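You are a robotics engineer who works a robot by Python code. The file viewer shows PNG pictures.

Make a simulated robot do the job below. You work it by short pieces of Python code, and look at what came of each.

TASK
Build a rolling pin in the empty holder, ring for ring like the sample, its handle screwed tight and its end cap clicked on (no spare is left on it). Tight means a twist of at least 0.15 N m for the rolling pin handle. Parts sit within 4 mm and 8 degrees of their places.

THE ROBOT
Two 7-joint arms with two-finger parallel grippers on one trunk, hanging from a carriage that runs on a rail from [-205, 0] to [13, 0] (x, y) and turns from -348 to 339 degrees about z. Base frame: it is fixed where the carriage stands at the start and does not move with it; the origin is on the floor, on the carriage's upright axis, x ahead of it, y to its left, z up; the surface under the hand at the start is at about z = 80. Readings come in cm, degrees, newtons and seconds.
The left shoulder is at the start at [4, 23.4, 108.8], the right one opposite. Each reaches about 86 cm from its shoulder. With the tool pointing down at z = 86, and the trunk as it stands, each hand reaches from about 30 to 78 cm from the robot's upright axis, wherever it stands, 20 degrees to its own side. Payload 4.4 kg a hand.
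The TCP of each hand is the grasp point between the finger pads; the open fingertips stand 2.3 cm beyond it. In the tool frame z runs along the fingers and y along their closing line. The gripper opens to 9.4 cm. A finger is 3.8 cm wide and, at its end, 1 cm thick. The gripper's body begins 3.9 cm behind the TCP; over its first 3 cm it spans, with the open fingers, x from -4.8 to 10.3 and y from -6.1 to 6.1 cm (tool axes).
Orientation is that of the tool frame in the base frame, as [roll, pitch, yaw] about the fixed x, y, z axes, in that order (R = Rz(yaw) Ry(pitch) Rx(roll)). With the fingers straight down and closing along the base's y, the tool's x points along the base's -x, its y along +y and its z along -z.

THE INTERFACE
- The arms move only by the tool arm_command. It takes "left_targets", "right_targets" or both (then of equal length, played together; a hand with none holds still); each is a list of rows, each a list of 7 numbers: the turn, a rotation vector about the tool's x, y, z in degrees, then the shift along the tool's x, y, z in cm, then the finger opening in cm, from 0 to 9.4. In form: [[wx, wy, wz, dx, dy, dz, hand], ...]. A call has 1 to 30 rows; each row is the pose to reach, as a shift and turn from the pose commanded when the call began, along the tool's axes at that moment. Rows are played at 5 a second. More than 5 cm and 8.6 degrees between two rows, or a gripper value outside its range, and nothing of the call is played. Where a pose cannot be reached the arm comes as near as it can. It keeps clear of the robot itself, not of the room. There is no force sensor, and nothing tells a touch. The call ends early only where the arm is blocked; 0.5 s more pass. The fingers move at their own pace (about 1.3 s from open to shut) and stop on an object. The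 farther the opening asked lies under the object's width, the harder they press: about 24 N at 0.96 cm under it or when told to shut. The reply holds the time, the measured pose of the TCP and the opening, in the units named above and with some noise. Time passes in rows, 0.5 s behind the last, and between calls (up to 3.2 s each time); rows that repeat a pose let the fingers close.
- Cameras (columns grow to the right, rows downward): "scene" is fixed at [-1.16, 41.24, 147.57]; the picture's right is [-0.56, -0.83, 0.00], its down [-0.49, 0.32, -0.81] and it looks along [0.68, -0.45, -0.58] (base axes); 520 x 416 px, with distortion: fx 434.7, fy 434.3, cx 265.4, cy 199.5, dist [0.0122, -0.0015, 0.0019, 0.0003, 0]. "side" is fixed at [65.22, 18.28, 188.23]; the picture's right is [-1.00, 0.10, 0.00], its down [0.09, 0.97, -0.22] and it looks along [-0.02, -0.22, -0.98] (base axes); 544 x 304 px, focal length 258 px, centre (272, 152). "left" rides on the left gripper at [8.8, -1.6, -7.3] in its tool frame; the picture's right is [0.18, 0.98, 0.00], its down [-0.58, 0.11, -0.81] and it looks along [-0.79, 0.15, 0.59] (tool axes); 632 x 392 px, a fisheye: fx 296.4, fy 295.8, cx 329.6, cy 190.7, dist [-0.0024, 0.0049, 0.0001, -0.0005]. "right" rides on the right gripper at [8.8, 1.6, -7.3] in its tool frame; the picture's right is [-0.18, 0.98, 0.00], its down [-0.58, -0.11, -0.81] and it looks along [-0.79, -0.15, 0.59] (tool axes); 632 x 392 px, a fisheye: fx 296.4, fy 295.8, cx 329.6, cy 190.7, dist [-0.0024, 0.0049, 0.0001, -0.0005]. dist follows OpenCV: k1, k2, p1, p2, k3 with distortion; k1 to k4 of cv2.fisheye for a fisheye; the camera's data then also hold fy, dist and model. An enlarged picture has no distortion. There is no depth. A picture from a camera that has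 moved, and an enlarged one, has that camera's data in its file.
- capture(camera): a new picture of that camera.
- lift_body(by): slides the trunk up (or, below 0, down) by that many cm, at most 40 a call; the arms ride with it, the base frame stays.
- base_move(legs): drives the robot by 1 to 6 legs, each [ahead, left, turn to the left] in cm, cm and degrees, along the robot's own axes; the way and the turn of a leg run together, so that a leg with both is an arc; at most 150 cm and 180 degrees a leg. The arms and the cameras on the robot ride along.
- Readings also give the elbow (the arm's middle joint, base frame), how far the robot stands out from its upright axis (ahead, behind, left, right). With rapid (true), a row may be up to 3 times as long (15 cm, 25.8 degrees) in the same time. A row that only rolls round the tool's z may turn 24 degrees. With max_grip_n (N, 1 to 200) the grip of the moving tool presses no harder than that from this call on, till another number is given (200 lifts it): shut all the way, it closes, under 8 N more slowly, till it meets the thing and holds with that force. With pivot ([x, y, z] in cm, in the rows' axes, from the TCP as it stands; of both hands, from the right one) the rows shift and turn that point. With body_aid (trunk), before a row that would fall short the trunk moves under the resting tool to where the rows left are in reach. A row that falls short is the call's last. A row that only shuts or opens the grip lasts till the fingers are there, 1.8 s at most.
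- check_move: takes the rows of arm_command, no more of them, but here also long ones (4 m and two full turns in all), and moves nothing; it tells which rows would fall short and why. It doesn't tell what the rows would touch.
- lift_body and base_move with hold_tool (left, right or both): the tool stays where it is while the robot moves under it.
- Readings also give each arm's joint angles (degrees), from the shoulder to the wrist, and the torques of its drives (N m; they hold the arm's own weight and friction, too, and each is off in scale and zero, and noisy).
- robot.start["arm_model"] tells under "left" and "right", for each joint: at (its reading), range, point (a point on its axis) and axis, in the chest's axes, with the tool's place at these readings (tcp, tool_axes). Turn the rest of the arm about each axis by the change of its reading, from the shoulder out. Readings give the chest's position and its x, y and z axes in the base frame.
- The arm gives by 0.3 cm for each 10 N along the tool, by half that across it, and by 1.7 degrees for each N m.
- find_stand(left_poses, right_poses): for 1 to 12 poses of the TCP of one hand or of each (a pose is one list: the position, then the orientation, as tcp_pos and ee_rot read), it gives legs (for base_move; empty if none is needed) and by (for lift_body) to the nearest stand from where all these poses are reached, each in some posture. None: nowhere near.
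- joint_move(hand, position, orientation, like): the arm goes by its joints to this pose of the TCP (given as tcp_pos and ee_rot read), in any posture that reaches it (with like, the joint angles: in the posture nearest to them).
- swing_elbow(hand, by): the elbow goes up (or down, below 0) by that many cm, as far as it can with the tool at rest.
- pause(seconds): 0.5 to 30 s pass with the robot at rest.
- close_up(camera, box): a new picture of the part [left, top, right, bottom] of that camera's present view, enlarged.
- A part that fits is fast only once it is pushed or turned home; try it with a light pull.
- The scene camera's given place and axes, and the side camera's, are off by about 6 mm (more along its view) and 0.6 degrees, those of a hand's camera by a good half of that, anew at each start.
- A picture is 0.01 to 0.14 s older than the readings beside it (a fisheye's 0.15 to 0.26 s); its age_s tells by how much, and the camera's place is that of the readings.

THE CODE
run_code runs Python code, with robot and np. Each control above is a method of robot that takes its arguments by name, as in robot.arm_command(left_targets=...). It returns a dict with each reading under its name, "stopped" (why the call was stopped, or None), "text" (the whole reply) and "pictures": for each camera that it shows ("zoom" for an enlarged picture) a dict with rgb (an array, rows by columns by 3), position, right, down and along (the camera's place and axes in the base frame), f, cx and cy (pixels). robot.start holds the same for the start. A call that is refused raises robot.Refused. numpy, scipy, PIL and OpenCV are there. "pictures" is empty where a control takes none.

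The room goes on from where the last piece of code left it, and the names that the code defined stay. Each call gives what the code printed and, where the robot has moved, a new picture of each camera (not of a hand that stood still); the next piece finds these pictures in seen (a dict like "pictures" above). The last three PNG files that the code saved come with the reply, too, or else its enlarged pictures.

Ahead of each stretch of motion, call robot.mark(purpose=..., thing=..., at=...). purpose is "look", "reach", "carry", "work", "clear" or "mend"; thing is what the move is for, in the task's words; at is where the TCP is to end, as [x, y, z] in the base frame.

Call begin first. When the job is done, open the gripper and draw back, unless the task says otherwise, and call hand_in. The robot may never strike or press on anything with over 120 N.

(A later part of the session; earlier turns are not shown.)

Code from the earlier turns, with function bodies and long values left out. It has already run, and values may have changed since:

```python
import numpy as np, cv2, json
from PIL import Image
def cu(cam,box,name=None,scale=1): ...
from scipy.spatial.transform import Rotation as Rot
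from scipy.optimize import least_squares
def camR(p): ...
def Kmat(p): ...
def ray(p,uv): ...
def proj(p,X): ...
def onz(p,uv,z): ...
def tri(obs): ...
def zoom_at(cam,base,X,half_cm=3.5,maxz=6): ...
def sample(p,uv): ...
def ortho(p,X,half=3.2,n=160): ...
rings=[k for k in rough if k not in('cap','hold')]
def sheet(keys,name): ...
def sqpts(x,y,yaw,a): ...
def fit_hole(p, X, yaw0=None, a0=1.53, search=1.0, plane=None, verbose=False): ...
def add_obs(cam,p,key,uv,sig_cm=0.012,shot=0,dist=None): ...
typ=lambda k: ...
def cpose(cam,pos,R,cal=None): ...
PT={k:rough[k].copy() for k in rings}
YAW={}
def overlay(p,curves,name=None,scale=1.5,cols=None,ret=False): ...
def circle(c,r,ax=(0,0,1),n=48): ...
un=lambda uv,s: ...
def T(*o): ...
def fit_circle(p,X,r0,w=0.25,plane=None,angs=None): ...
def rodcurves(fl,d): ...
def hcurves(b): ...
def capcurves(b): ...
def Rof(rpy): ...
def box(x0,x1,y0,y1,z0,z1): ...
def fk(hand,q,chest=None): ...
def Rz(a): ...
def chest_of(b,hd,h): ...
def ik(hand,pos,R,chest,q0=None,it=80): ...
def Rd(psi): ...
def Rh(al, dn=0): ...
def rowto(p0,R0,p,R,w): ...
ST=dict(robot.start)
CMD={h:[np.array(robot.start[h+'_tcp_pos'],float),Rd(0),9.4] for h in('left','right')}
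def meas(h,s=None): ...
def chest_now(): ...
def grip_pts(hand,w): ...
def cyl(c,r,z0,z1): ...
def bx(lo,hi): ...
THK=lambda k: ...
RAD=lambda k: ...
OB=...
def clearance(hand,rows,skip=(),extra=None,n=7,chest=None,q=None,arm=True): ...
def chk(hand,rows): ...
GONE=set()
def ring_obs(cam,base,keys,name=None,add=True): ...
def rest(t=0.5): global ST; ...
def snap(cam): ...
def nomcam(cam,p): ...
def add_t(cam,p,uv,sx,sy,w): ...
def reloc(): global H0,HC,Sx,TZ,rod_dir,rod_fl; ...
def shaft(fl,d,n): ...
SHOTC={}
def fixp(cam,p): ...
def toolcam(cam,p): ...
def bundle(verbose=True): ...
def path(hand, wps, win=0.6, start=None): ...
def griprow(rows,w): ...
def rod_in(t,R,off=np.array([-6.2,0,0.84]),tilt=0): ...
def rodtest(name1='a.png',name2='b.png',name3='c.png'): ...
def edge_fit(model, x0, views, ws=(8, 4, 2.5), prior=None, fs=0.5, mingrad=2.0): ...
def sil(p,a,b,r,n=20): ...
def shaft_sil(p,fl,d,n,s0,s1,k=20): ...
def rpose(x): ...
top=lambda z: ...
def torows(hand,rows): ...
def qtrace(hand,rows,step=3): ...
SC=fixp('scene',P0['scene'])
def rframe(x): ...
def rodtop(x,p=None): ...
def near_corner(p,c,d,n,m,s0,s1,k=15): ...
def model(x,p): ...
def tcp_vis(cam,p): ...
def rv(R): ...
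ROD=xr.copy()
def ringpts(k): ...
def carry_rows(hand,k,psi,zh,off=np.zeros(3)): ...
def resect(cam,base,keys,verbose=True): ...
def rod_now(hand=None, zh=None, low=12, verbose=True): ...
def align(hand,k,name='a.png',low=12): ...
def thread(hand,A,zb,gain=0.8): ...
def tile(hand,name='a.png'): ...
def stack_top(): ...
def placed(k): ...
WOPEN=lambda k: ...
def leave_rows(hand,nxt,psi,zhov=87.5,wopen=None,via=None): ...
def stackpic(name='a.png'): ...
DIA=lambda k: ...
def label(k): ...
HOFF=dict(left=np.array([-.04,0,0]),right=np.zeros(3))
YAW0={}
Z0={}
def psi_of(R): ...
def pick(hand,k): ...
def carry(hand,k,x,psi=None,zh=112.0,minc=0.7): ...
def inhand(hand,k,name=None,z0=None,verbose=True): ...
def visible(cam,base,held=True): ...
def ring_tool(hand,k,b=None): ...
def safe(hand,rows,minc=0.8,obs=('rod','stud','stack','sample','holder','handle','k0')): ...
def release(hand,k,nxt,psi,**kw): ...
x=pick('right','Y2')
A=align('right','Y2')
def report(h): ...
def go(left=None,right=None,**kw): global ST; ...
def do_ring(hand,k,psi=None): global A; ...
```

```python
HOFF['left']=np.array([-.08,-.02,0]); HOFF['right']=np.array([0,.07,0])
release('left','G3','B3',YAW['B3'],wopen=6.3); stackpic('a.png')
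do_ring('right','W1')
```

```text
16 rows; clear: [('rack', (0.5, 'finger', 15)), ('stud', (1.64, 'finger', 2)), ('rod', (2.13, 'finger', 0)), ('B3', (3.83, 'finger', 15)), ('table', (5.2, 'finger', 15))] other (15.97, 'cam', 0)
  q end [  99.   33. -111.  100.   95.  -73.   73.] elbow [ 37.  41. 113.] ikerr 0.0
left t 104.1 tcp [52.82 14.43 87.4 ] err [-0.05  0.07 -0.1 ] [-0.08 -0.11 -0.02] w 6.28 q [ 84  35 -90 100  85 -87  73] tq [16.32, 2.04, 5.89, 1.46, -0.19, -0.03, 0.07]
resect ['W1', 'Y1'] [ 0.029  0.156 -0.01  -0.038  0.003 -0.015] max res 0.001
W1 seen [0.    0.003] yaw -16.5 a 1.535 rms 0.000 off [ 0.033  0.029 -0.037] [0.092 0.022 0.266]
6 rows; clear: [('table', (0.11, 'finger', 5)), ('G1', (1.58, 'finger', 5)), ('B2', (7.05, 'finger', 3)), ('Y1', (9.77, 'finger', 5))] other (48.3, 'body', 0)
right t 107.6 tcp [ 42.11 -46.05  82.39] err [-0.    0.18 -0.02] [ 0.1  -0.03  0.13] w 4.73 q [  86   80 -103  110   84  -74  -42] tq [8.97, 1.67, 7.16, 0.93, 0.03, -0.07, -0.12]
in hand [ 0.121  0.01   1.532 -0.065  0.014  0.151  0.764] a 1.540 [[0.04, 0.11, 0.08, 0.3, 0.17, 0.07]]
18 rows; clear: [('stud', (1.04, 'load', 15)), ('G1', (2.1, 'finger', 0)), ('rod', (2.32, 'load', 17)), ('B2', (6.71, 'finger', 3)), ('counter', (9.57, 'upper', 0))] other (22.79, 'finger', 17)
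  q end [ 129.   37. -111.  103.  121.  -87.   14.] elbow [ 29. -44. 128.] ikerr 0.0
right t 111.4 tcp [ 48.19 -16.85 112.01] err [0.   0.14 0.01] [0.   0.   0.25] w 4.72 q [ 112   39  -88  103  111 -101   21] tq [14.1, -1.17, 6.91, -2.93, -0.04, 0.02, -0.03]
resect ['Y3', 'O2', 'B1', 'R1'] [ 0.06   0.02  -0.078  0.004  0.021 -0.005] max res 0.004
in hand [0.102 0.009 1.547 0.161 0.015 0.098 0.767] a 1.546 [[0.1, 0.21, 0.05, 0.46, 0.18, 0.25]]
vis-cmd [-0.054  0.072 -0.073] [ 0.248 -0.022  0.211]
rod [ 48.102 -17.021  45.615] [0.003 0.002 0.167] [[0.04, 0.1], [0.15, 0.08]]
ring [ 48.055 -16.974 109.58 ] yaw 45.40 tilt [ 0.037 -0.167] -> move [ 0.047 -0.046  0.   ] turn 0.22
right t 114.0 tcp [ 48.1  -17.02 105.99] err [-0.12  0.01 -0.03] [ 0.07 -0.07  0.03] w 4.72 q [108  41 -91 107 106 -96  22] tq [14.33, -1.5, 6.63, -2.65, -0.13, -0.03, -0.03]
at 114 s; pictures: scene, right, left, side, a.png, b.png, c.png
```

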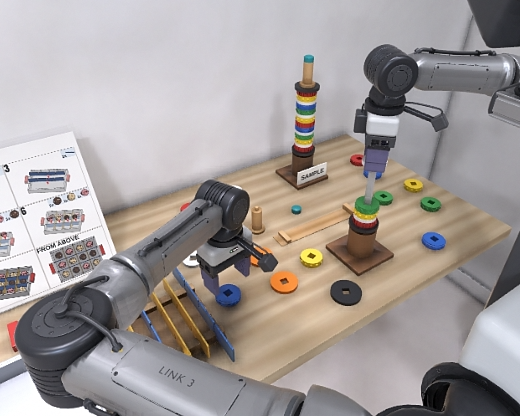

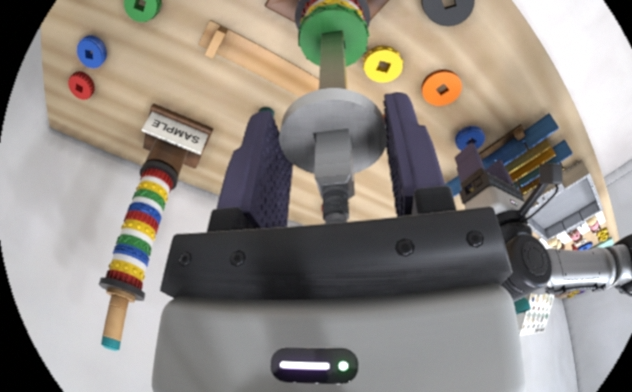

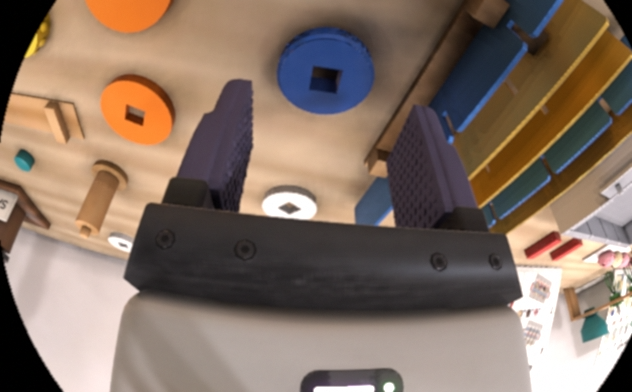

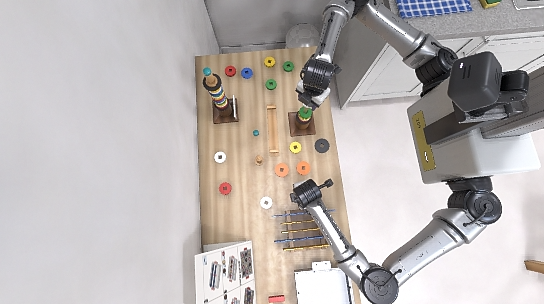

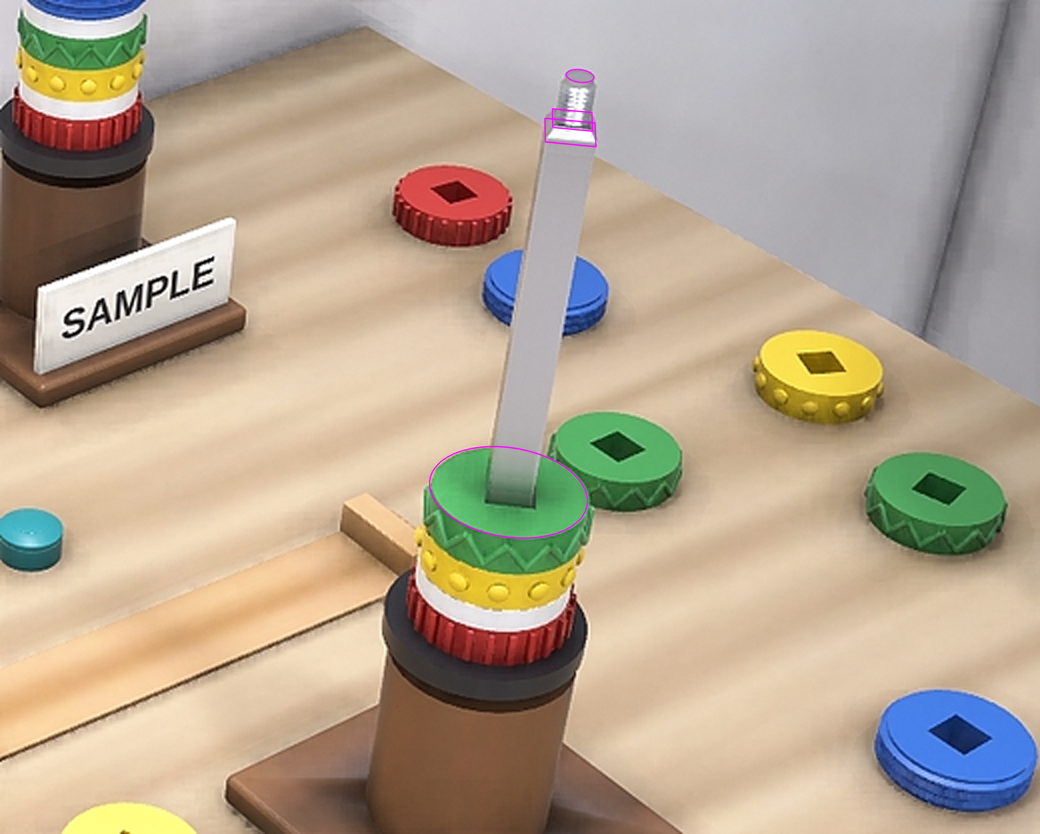

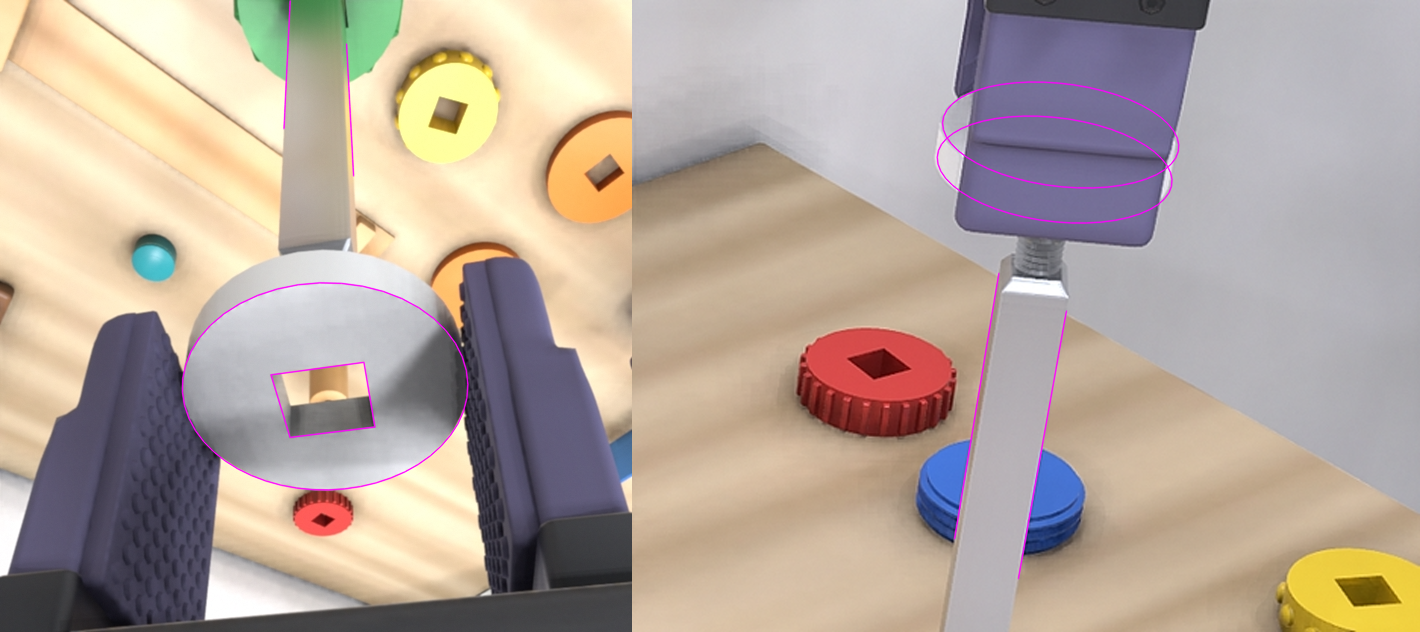

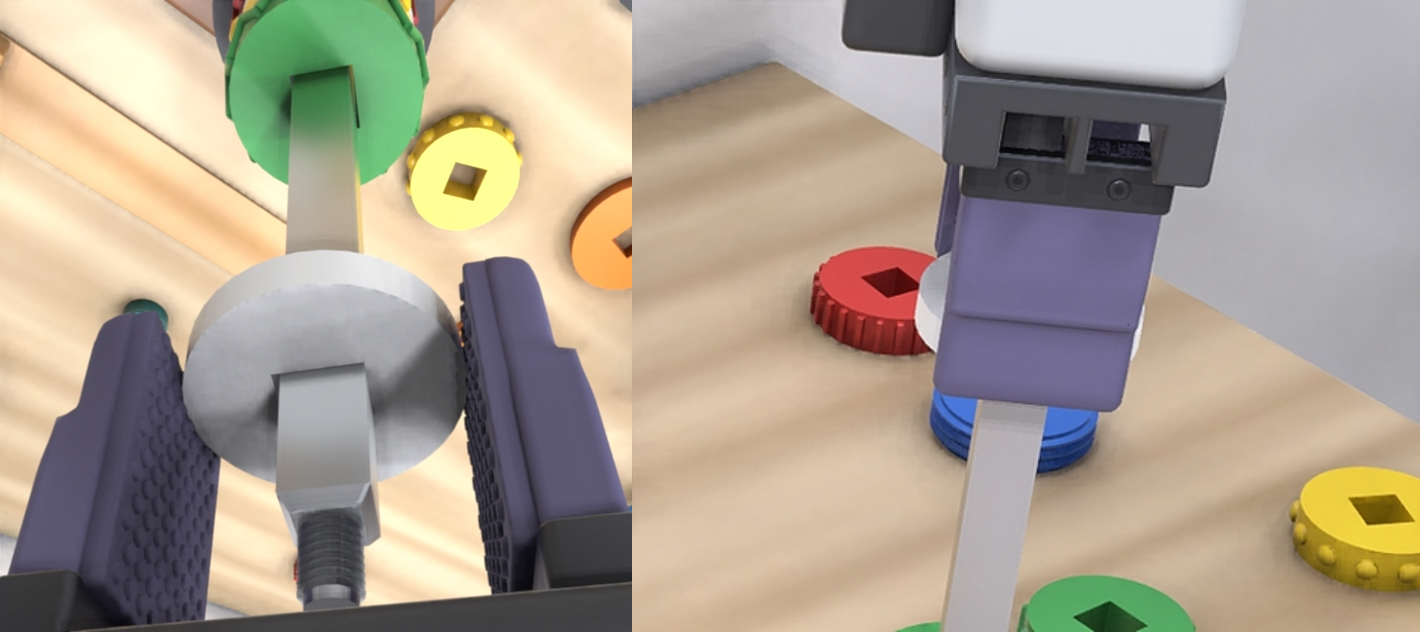

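```python
DB=11.0
def pick(hand,k):
    xy,off=ring_tool(hand,k); zg=82.43 if THK(k)<1 else 82.5
    off[2]*=.5
    tgt=np.r_[xy,zg]-off; Z0[k]=zg-80+.02; YAW0[k]=(psi_of(CMD[hand][1])-YAW[k]+45)%90-45
    robot.mark(purpose='reach',thing=label(k),at=[float(v) for v in tgt])
    rows=path(hand,[(tgt+[0,0,1.2],None,None,9),(tgt,None,None,5)],win=0.5); clearance(hand,rows,skip=(k,),n=4,arm=False)
    r=robot.check_move(**{hand+'_targets':torows(hand,rows)}); assert 'every row is in reach' in r['text'],r['text']
    go(**{hand:griprow(rows,DIA(k)-.42)},max_grip_n=7)
    w=ST[hand+'_width']; assert DIA(k)-.25<w<DIA(k)+.6,w
    x,hh,z,im=inhand(hand,k); assert abs(x[0])<.3 and abs(x[1])<.15 and abs(x[4])+abs(x[5])<3
    OB.pop(k); GONE.add(k); return x
release('right','W1',np.r_[PT['R1'][0]-DB,PT['R1'][1],89],YAW['R1'],wopen=6.4); stackpic('a.png')
do_ring('left','B3')
```

```text
16 rows; clear: [('stud', (1.1, 'finger', 2)), ('rod', (1.92, 'finger', 0)), ('B1', (5.3, 'finger', 15)), ('Y1', (5.83, 'finger', 15)), ('table', (6.7, 'finger', 15))] other (22.15, 'finger', 0)
  q end [  95.   41. -110.   49.  104.  -80.   14.] elbow [ 34. -46. 110.] ikerr 0.0
right t 118.8 tcp [ 66.62 -45.07  88.89] err [ 0.03 -0.03 -0.11] [-0.21 -0.07  0.16] w 6.43 q [ 90  42 -98  49  95 -84  15] tq [17.92, 1.12, 5.26, -0.59, -0.07, 0.02, -0.11]
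resect ['B3', 'O1', 'W3'] [0.144 0.023 0.    0.002 0.024 0.014] max res 0.001
B3 seen [-0.004 -0.004] yaw 8.2 a 1.532 rms 0.001 off [-0.161  0.054 -0.01 ] [-0.07  -0.103  0.127]
6 rows; clear: [('rack', (0.06, 'finger', 2)), ('table', (0.21, 'finger', 5)), ('O2', (4.44, 'finger', 5)), ('O1', (5.4, 'finger', 5))] other (44.51, 'cam', 0)
left t 122.4 tcp [53.08 14.33 82.42] err [ 0.06  0.03 -0.09] [-0.1  -0.01  0.08] w 5.09 q [ 80  34 -92  98  80 -83  72] tq [16.68, 2.27, 5.86, 1.58, -0.03, -0.05, 0.19]
in hand [ 0.1   -0.01   1.117  0.227  0.11   0.377  0.763] a 1.522 [[0.11, 0.13, 0.28, 0.03, 0.2, 0.18]]
18 rows; clear: [('rack', (0.67, 'finger', 1)), ('stud', (1.03, 'load', 15)), ('rod', (2.32, 'load', 17)), ('O2', (4.98, 'finger', 0)), ('O1', (5.97, 'finger', 0))] other (15.06, 'cam', 17)
  q end [ 120.  -11. -101.   64.  124.  -89.  117.] elbow [ 35.  13. 127.] ikerr 0.0
left t 126.2 tcp [ 48.15 -16.84 111.98] err [-0.09  0.06 -0.02] [ 0.   -0.28 -0.14] w 5.09 q [ 110  -11  -84   63  106 -101  122] tq [16.79, 7.58, 4.77, -2.32, -0.13, -0.02, 0.21]
resect ['K1', 'Y3'] [-0.126  0.054 -0.066 -0.016 -0.07  -0.026] max res 0.005
in hand [ 0.075 -0.003  1.15   0.196  0.06   0.153  0.767] a 1.529 [[0.19, 0.14, 0.24, 0.16, 0.22, 0.09]]
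vis-cmd [-0.11   0.002 -0.048] [ 0.056 -0.253 -0.208]
rod [ 48.075 -16.993  45.1  ] [0.002 0.003 0.181] [[0.07, 0.41], [0.11, 0.08]]
ring [ 48.089 -16.95  109.402] yaw 45.23 tilt [-0.188  0.095] -> move [-0.014 -0.044  0.   ] turn -0.13
left t 128.8 tcp [ 48.25 -16.92 106.02] err [ 0.02  0.01 -0.18] [ 0.   -0.28 -0.  ] w 5.09 q [105  -9 -87  69 104 -96 125] tq [16.18, 6.15, 5.42, -1.65, -0.03, 0.03, 0.22]
at 129 s; pictures: scene, right, left, side, a.png, b.png, c.png
```

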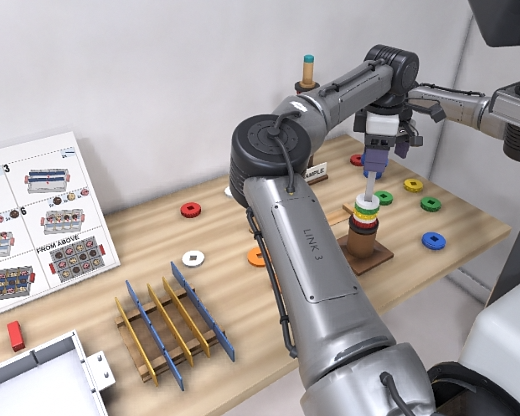

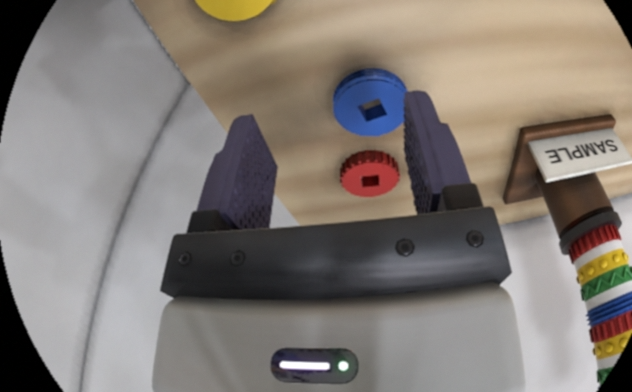

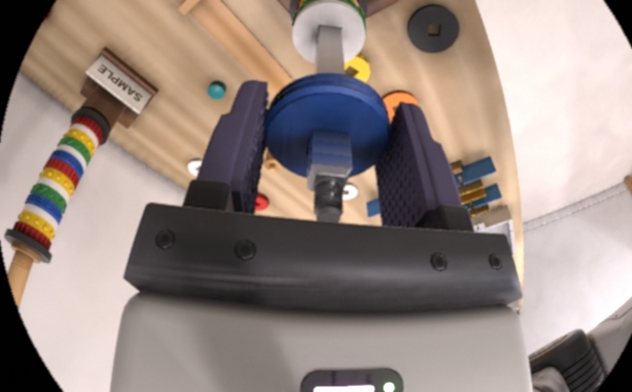

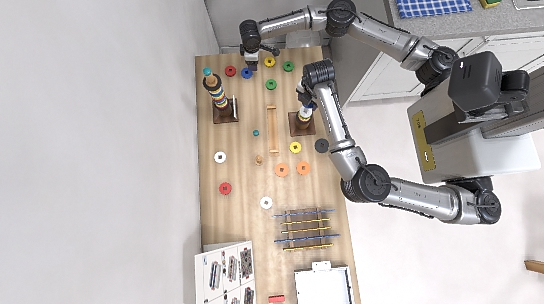

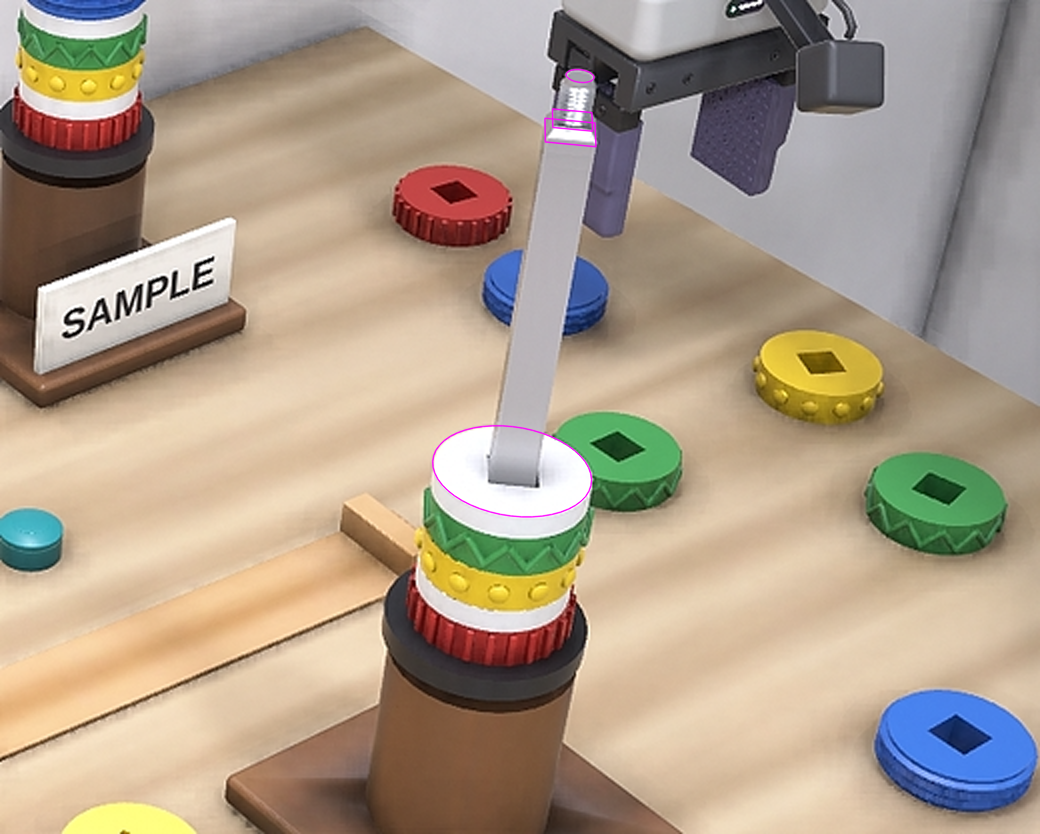

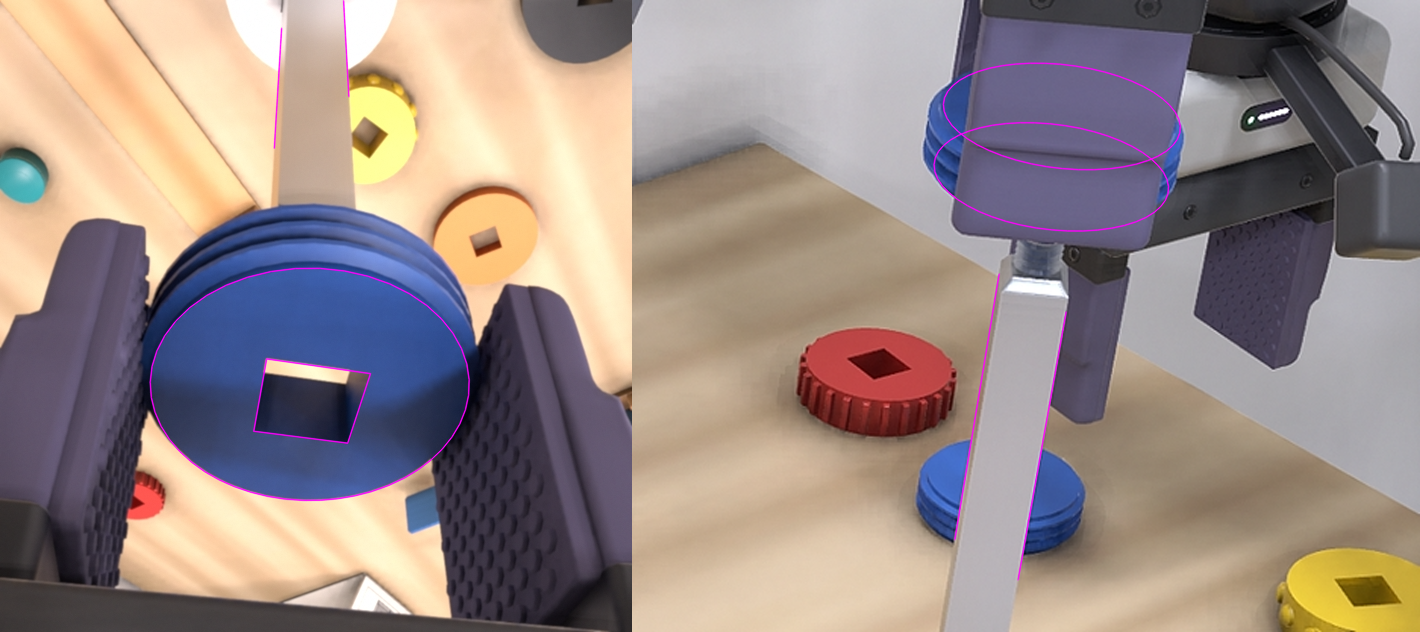

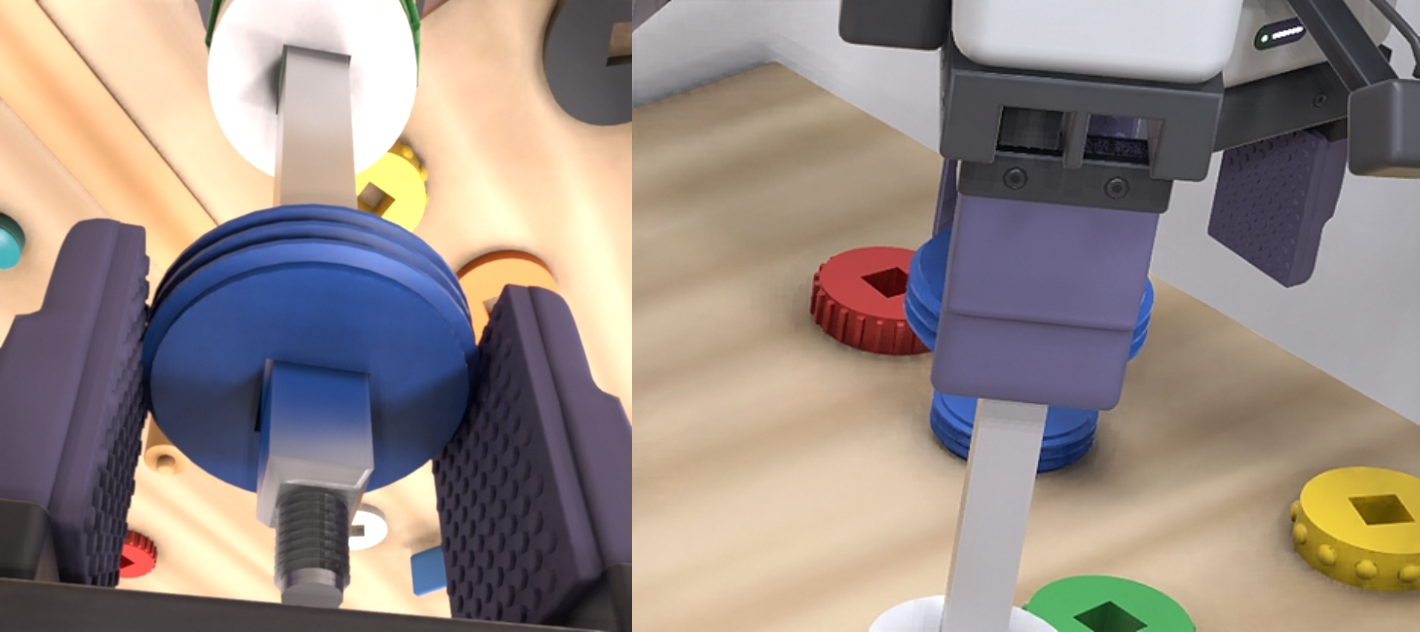

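```python
OB['rack']=bx([37,20.5,80],[66,40,85]); OB['rail']=bx([43,19.3,80],[59.5,40,82.5])
release('left','B3',np.r_[PT['W3'][0]-DB,PT['W3'][1],89],YAW['W3']+90,wopen=6.3); stackpic('a.png')
def base(leg,thing,hand):
    global ST
    c0,R0=chest_now(); x0=np.array(ST['robot x, y, heading'])
    dR=Rz(leg[2]); c0=np.array([x0[0],x0[1],0]); c1=c0+Rz(x0[2])@[leg[0],leg[1],0]
    robot.mark(purpose='reach',thing=thing,at=[float(v) for v in c1+dR@(CMD[hand][0]-c0)])
    m0={h:meas(h) for h in CMD}
    s=robot.base_move(legs=[leg]); ST={**ST,**s}; print(s['text']); assert not s['stopped']
    x1=np.array(ST['robot x, y, heading']); dR=Rz(x1[2]-x0[2]); c1=np.array([x1[0],x1[1],0])
    for h in CMD: CMD[h][0]=c1+dR@(CMD[h][0]-c0); CMD[h][1]=dR@CMD[h][1]
    rest()
    for h in CMD: report(h)
base([DB,0,0],'red ring (ring 8)','right')
```

```text
16 rows; clear: [('stud', (1.82, 'finger', 2)), ('rack', (2.07, 'finger', 15)), ('rod', (2.12, 'finger', 0)), ('rail', (4.2, 'finger', 15)), ('table', (6.7, 'finger', 15))] other (13.99, 'cam', 0)
  q end [ 100.   32. -111.   95.   98.  -74.  118.] elbow [ 37.  41. 114.] ikerr 0.0
left t 133.3 tcp [55.52 15.51 88.89] err [ 0.02  0.01 -0.11] [-0.28 -0.06 -0.23] w 6.3 q [ 90  34 -96  94  89 -84 118] tq [17.16, 0.59, 5.83, 0.85, -0.1, -0.02, 0.23]
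time: 135.7
left_tcp_pos: [66.48, 15.5, 88.87]
left_ee_rot: [-179.8, -0.1, -122.2]
left_width: 6.3
left_joint angles: [89.8, 34.5, -95.8, 94.5, 89.4, -84.0, 117.8]
left_joint torques: [17.82, 1.84, 6.55, -0.02, -0.14, -0.03, 0.24]
left_elbow: [47.73, 41.87, 108.38]
right_tcp_pos: [77.51, -44.96, 89.07]
right_ee_rot: [-179.7, 0.1, 172.7]
right_width: 6.43
right_joint angles: [89.9, 41.6, -98.0, 49.3, 95.0, -83.7, 14.8]
right_joint torques: [17.67, 1.13, 5.44, -0.89, -0.04, -0.03, 0.01]
right_elbow: [45.13, -45.79, 108.43]
trunk travel left (down, up): [-22.6, 54.4]
robot x, y, heading: [11.3, 0.02, -0.1]
stands out: [71.5, 9.4, 49.3, 53.0]
chest position: [11.01, 0.04, 108.86]
chest axes: [[1.0, 0.0, -0.0005], [0.0, 1.0, 0.0], [0.0005, 0.0, 1.0]]
left t 136.2 tcp [66.75 15.73 89.04] err [-0.01  0.37  0.04] [-0.24 -0.2  -0.14] w 6.3 q [ 90  34 -96  94  89 -84 118] tq [16.89, 1.69, 6.3, 0.01, -0.05, -0.14, 0.19]
right t 136.2 tcp [ 77.53 -44.96  89.  ] err [-0.21  0.24  0.  ] [-0.31 -0.06  0.26] w 6.43 q [ 90  42 -98  49  95 -84  15] tq [18.01, 0.29, 5.13, -0.8, -0.04, -0.09, -0.02]
at 136 s; pictures: scene, right, left, side, a.png
```

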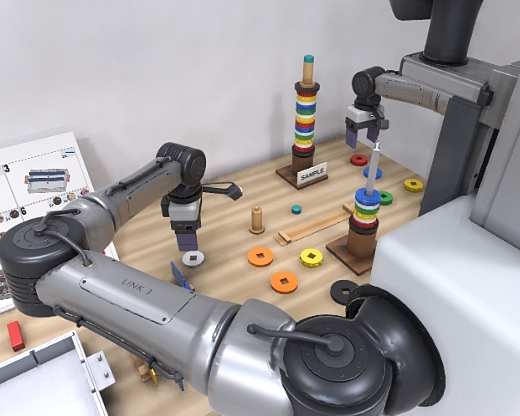

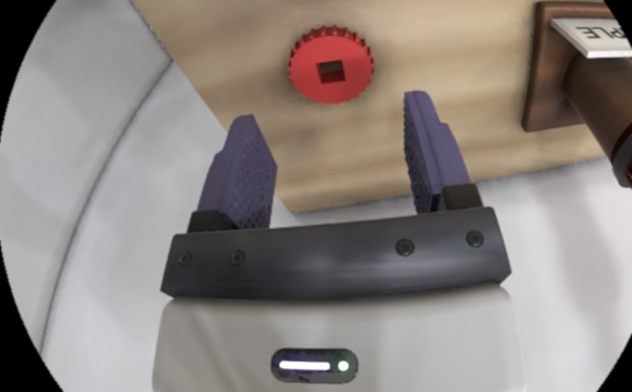

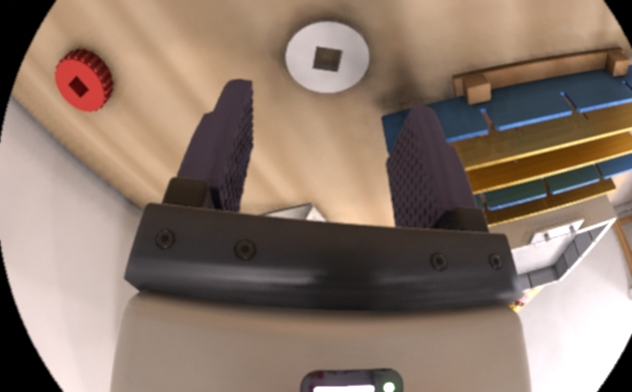

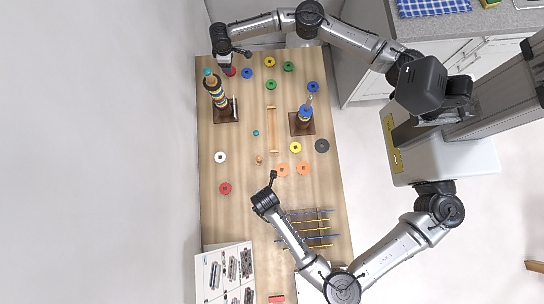

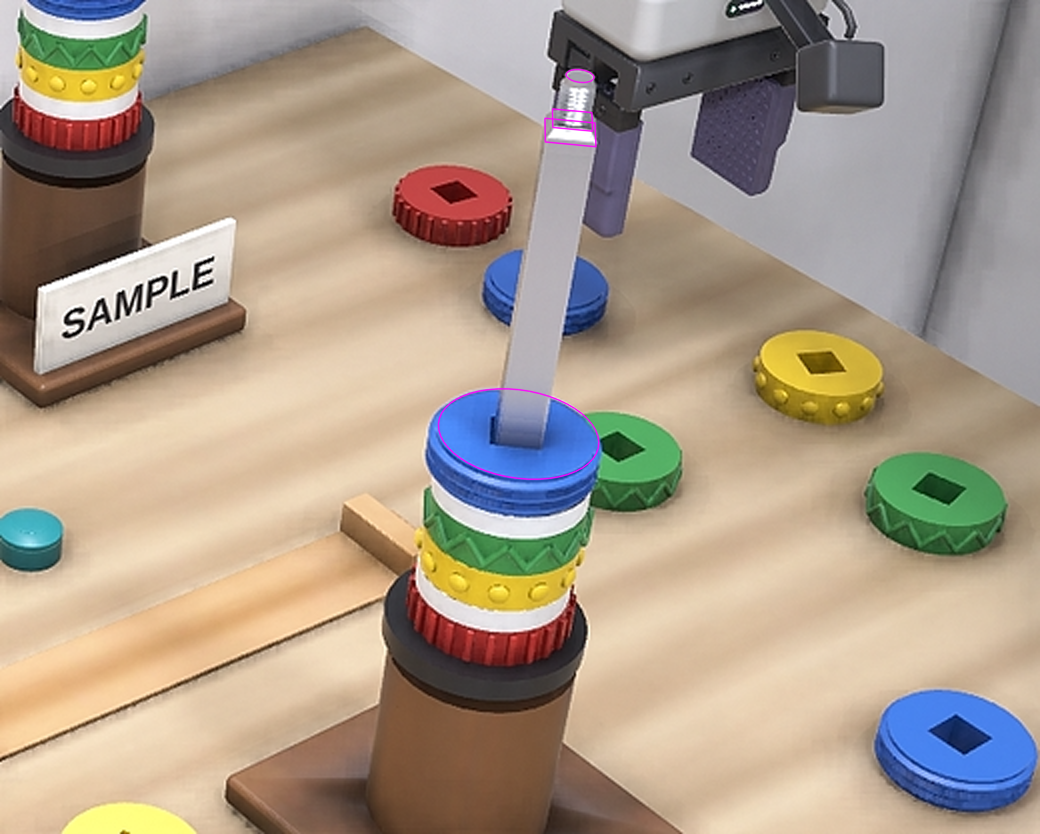

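```python
CMD['right'][0]=np.r_[PT['R1'][:2],89]; CMD['right'][1]=Rd(YAW['R1']); CMD['left'][0]=np.r_[PT['W3'][:2],89]; CMD['left'][1]=Rd(YAW['W3']+90)
def resect(cam,base,keys,verbose=True,sig=0.07):
    key=(cam,tuple(np.round(base['position'],3))); ob=[]
    for k in keys:
        if k in GONE: continue
        z=zoom_at(cam,fixp(cam,base),PT[k],2.6)
        if z is None: continue
        h=fit_hole(fixp(cam,z),PT[k],YAW[k],1.52,0.5); ok=h['rms']<0.01 and abs(h['a']-1.525)<0.035 and abs(h['yaw']-YAW[k])<2
        if ok: ob.append((k,z,h['uv'],h['corners'],h['yaw']))
    def f(v):
        SHOTC[key]=v; r=[]
        for k,z,uv,cs,_ in ob:
            q=fixp(cam,z); r+=list(np.cross(PT[k]-q['position'],ray(q,uv)[0])/0.008)
            C=onz(q,cs,PT[k][2]); r.append((np.mean(np.linalg.norm(C-np.roll(C,1,0),axis=1))-1.531)/0.008)
        t,R=tcp_vis(cam,base)
        return np.r_[r,v/[.08,.08,.08,.08,.08,.08],(t-CMD[cam][0])/sig]
    s=least_squares(f,np.zeros(6),loss='soft_l1'); f(s.x)
    if verbose: print('resect',[o[0] for o in ob],s.x,'max res',(abs(s.fun[:-9]).max()*.008).round(3) if ob else None)
    return ob
for h,ks in(('left',['W3','R3']),('right',['R1'])):
    b=snap(h); resect(h,b,ks,sig=.3); t,R=tcp_vis(h,b); print(h,t-CMD[h][0],rv(R@CMD[h][1].T))
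rows=[(np.r_[PT['R1'][:2],82.4],Rd(YAW['R1']),6),(np.r_[PT['R1'][:2],86],Rd(YAW['R1']),6),(np.r_[ROD[:2],112]+[6,-6,0],Rd(45),6),(np.r_[ROD[:2],112.5],Rd(45),6),(np.r_[ROD[:2],106],Rd(45),6)]
chk('right',rows); qtrace('right',rows,1)
```

```text
resect ['W3', 'R3'] [ 0.035 -0.103  0.005  0.015 -0.013  0.035] max res 0.006
left [-0.025  0.006  0.035] [-0.032 -0.096 -0.24 ]
resect ['R1'] [ 0.009  0.074  0.008 -0.018  0.003  0.002] max res 0.001
right [ 0.16   0.1   -0.095] [-0.299 -0.039  0.272]
check: every row is in reach
   0 [ 77.6 -45.   82.4] [ 84.  40. -98.  46.  95. -78.  13.] 0.0 [ 46. -45. 105.]
   1 [ 77.6 -45.   86. ] [ 87.  41. -98.  48.  95. -81.  14.] 0.0 [ 45. -46. 107.]
   2 [ 54.1 -23.  112. ] [ 127.   50. -104.  114.  117.  -95.   17.] 0.0 [ 36. -50. 124.]
   3 [ 48.1 -17.  112.5] [ 133.   45. -105.  123.  124.  -88.   29.] 0.0 [ 37. -48. 128.]
   4 [ 48.1 -17.  106. ] [ 128.   45. -109.  129.  116.  -81.   32.] 0.0 [ 38. -48. 126.]
at 136 s; pictures: scene, side, 405_zoom.png, 406_zoom.png, 408_zoom.png
```

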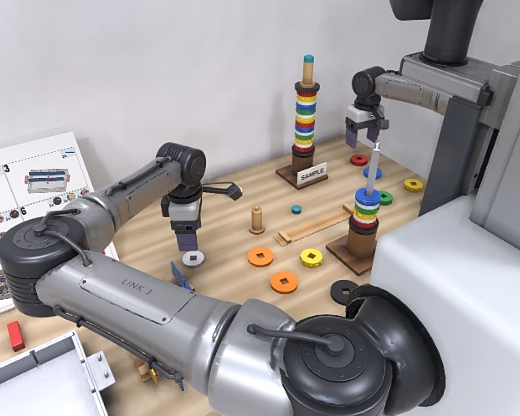

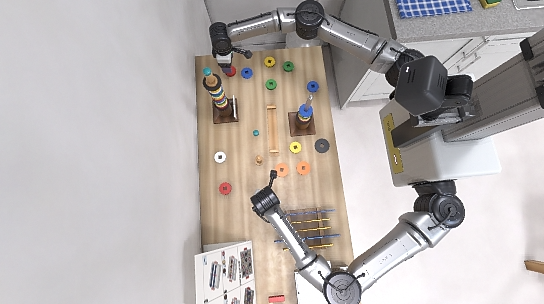

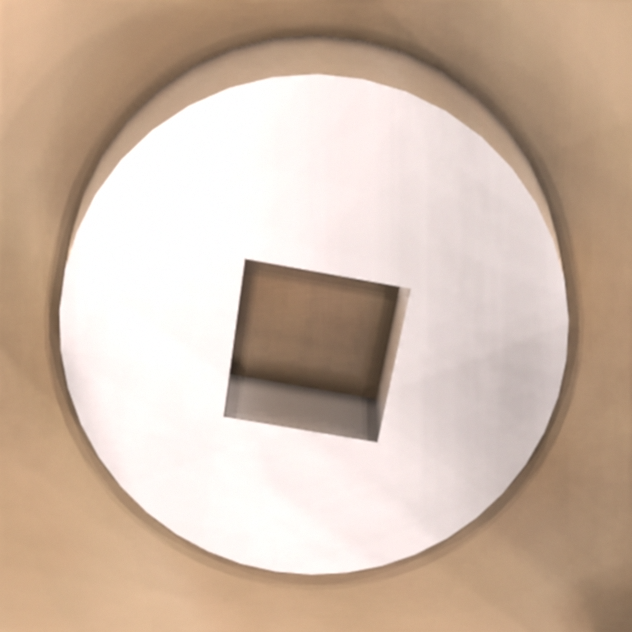

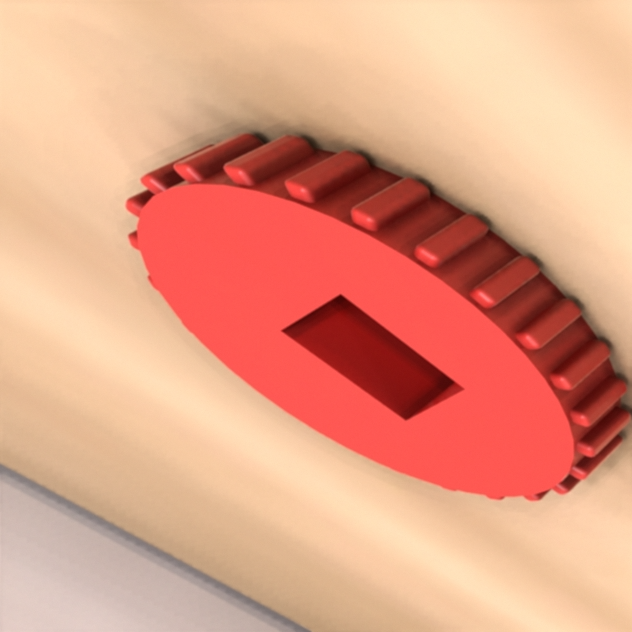

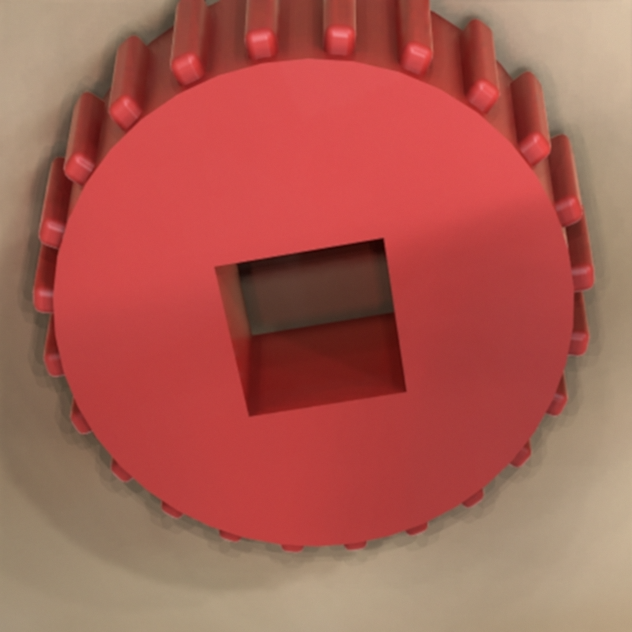

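```python
def finger_scene(hand,zs_,t,R):
    w=ST[hand+'_width']; sy=np.sign((SC['position']-t)@R[:,1])
    def model(x,p):
        out=[]
        for sx in(1,-1):
            # silhouette edge: inner or outer, whichever stands out farther
            c=[np.array([x[0]+sx*x[1],sy*(w/2+dy),0]) for dy in(.15,.85)]
            u=[proj(p,t+R@v)[0,0] for v in c]; u0=proj(p,t+R@[0,sy*(w/2+.5),0])[0,0]; v=c[int(abs(u[1]-u0)>abs(u[0]-u0))]
            out.append(t+(v+np.linspace(-2.2,2.0,40)[:,None]*[0,0,1])@R.T)
        return out
    x,sd,res=edge_fit(model,[0,1.9],[zs_],ws=(7,4,2),prior=np.array([.3,.03]))
    return x,res,model(x,zs_)
def align(hand,k,name='a.png',low=12):
    b=snap(hand); resect(hand,b,visible(hand,b)); x,hh,z,im=inhand(hand,k)
    t,R=tcp_vis(hand,b); yaw=(R@Rz(x[3]))[:,0]; yaw=np.degrees(np.arctan2(-yaw[1],-yaw[0]))
    print('vis-cmd',t-CMD[hand][0],rv(R@CMD[hand][1].T))
    xr_,V,cv=rod_now(hand,z,low)
    xf,res,cf=finger_scene(hand,V[0],t,R); print('finger in scene',xf,res)
    if abs(xf[0])<.2 and abs(xf[1]-1.89)<.05: t=t+R[:,0]*xf[0]*.7
    ring=t+R@(x[:3]+[0,0,THK(k)])
    ax=R@Rot.from_rotvec(np.radians([x[4],x[5],0])).apply([0,0,-1]); r=3.19 if k[0]=='K' else 2.4
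    cs=[circle(ring,r,ax),circle(ring+ax*THK(k),r,ax)]
    i2=overlay(V[0],cv[0]+cs+cf,scale=632/417,ret=True); i1=overlay(V[1],cv[1]+cs[1:]+[np.c_[sqpts(ring[0],ring[1],yaw,1.53),np.full(4,ring[2]+THK(k))][[0,1,2,3,0]]],scale=1,ret=True)
    Image.fromarray(np.hstack([i1,i2[:632]])).save(name)
    d=np.r_[xr_[:2]-ring[:2],0]; dy=(xr_[2]-yaw+45)%90-45
    print('ring',ring,'yaw %.2f'%yaw,'tilt',np.degrees(ax[:2]),'-> move',d,'turn %.2f'%dy)
    return dict(d=d,dyaw=dy,ring=ring,rod=xr_,x=x,t=t)
def ring_tool(hand,k,b=None):
    b=b or snap(hand); ob=resect(hand,b,list(dict.fromkeys([k]+visible(hand,b,False))))
    z=fixp(hand,zoom_at(hand,fixp(hand,b),PT[k],3.0)); h=fit_hole(z,PT[k],YAW[k],1.52,.6)
    t,R=tcp_vis(hand,b); off=t-CMD[hand][0]
    print(k,'seen',(np.array([h['x'],h['y']])-PT[k][:2]).round(3),'yaw %.1f a %.3f rms %.3f'%(h['yaw'],h['a'],h['rms']),'off',off,rv(R@CMD[hand][1].T))
    assert h['rms']<0.012 and np.hypot(h['x']-PT[k][0],h['y']-PT[k][1])<0.3
    return np.array([h['x'],h['y']]),np.clip(off,[-.25,-.25,-.1],[.25,.25,.1])*.8
x=pick('right','R1'); carry('right','R1',x); A=align('right','R1','b.png',min(12,ROD[2]-stack_top()-1))
```

```text
resect ['R1'] [ 0.009  0.096 -0.04  -0.02   0.01   0.012] max res 0.002
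R1 seen [-0.001 -0.001] yaw -7.3 a 1.532 rms 0.000 off [ 0.136  0.109 -0.048] [-0.288 -0.044  0.272]
7 rows; clear: [('table', (0.22, 'finger', 6)), ('B1', (3.56, 'finger', 6)), ('splate', (7.55, 'body', 6)), ('G2', (8.93, 'cam', 6))] other (44.19, 'cam', 0)
right t 138.9 tcp [ 77.6  -45.06  82.49] err [ 0.12  0.07 -0.03] [-0.31 -0.06  0.16] w 5.09 q [ 83  40 -97  46  94 -78  13] tq [17.94, 1.91, 4.98, -0.49, -0.01, -0.01, -0.02]
in hand [ 0.075  0.013  1.111  0.121 -0.288  0.192  0.764] a 1.526 [[0.05, 0.06, 0.03, 0.06, 0.14, 0.18]]
20 rows; clear: [('stud', (1.03, 'load', 17)), ('rod', (2.32, 'load', 19)), ('B1', (2.42, 'load', 2)), ('splate', (5.69, 'finger', 5)), ('sample', (6.57, 'wrist', 6))] other (24.75, 'load', 19)
  q end [ 136.   44. -109.  124.  125.  -85.   27.] elbow [ 36. -47. 129.] ikerr 0.0
right t 143.3 tcp [ 48.1  -16.95 111.79] err [-0.06  0.07 -0.21] [-0.14 -0.14 -0.13] w 5.09 q [115  46 -84 124 118 -99  36] tq [12.08, -1.45, 5.96, -4.57, 0.01, 0.09, 0.01]
resect ['Y3', 'O2', 'B1'] [ 0.007  0.082 -0.032 -0.026  0.077  0.036] max res 0.003
in hand [ 0.057  0.005  1.127  0.044 -0.308  0.088  0.767] a 1.532 [[0.14, 0.13, 0.07, 0.11, 0.14, 0.24]]
vis-cmd [-0.043  0.112 -0.177] [-0.246 -0.075  0.097]
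rod [ 48.106 -17.025  45.67 ] [0.003 0.002 0.164] [[0.05, 0.09], [0.12, 0.1]]
finger in scene [0.066 1.981] [[0.2, 0.4]]
ring [ 48.073 -16.959 109.296] yaw 45.58 tilt [0.207 0.094] -> move [ 0.033 -0.066  0.   ] turn 0.09
at 144 s; pictures: scene, right, side, b.png
```

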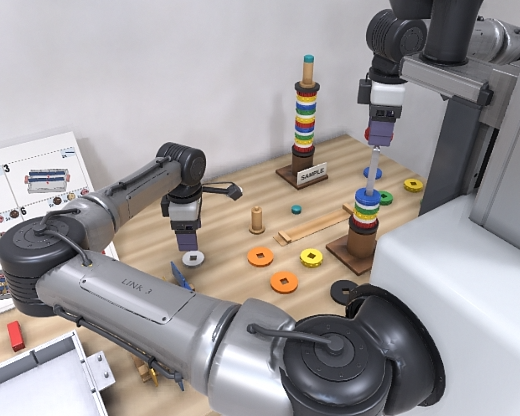

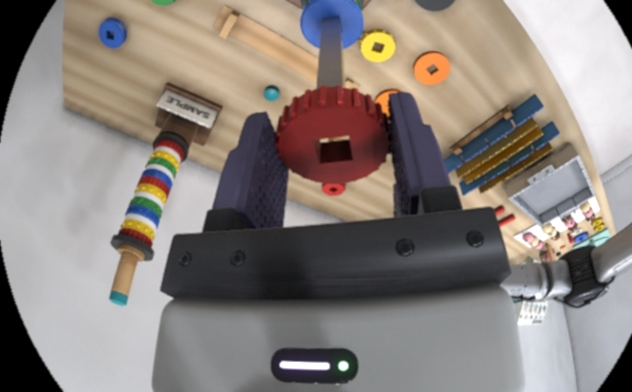

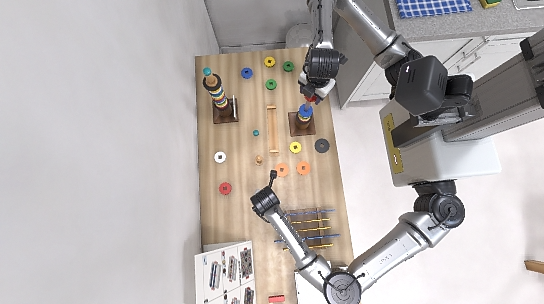

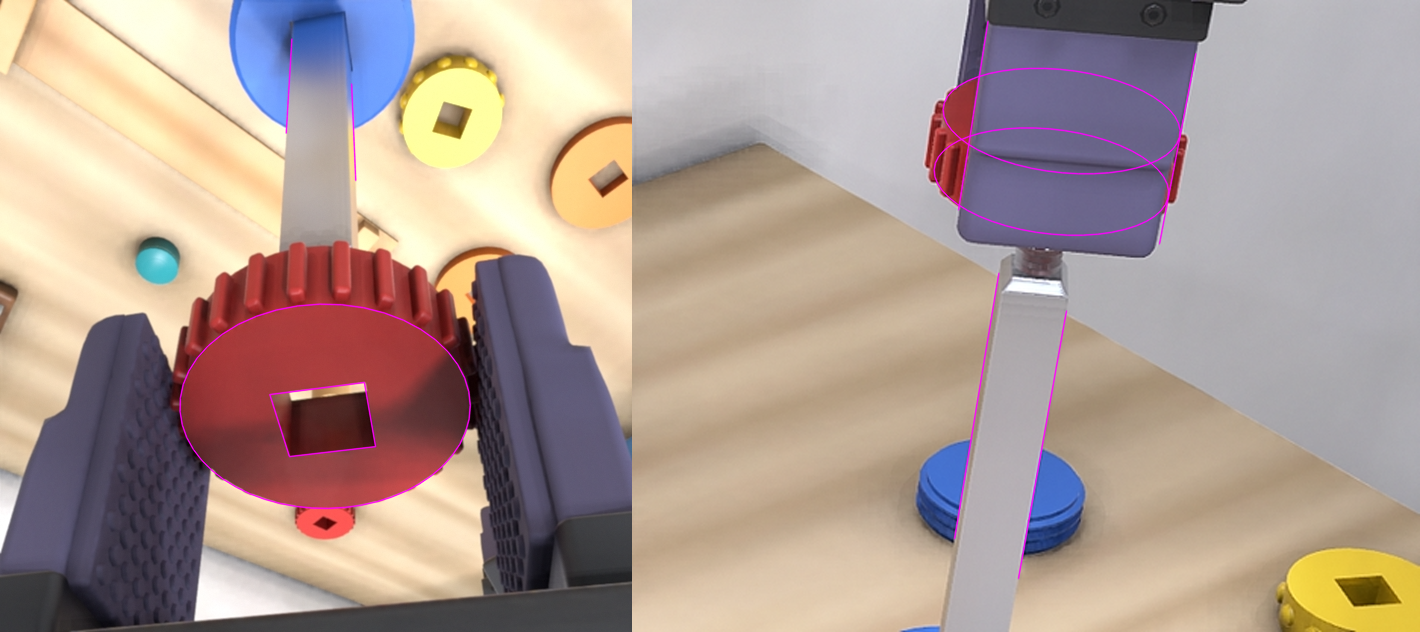

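```python
def finger_scene(hand,zs_,t,R):
    w=ST[hand+'_width']; sy=np.sign((SC['position']-t)@R[:,1])
    def model(x,p):
        out=[]
        for sx in(1,-1):
            c=[np.array([x[0]+sx*x[1],sy*(w/2+dy),0]) for dy in(.15,.85)]
            u=[proj(p,t+R@v)[0,0] for v in c]; u0=proj(p,t+R@[0,sy*(w/2+.5),0])[0,0]; v=c[int(abs(u[1]-u0)>abs(u[0]-u0))]
            out.append(t+(v+np.linspace(1.2,2.0,16)[:,None]*[0,0,1])@R.T)
        return out
    x,sd,res=edge_fit(model,[0,1.9],[zs_],ws=(7,4,2),prior=np.array([.3,.03]))
    return x,res,model(x,zs_)
A=align('right','R1','b.png',min(12,ROD[2]-stack_top()-1))
thread('right',A,103.6); tile('right','c.png')
```

```text
resect ['Y3', 'O2', 'B1'] [ 0.011  0.082 -0.03  -0.025  0.074  0.034] max res 0.004
in hand [ 0.057  0.005  1.127  0.07  -0.326  0.074  0.767] a 1.531 [[0.14, 0.13, 0.06, 0.13, 0.16, 0.25]]
vis-cmd [-0.043  0.115 -0.178] [-0.25  -0.076  0.095]
rod [ 48.104 -17.024  45.675] [0.003 0.002 0.164] [[0.06, 0.09], [0.11, 0.12]]
finger in scene [0.038 1.946] [[0.07, 0.11]]
ring [ 48.073 -16.957 109.294] yaw 45.56 tilt [0.209 0.075] -> move [ 0.031 -0.067  0.   ] turn 0.12
right t 145.9 tcp [ 48.05 -17.08 106.08] err [-0.13 -0.   -0.23] [-0.07 -0.07 -0.25] w 5.09 q [110  47 -87 129 111 -95  37] tq [11.97, -1.31, 5.49, -3.48, -0.14, -0.06, -0.07]
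at 146 s; pictures: scene, right, side, b.png, c.png
```

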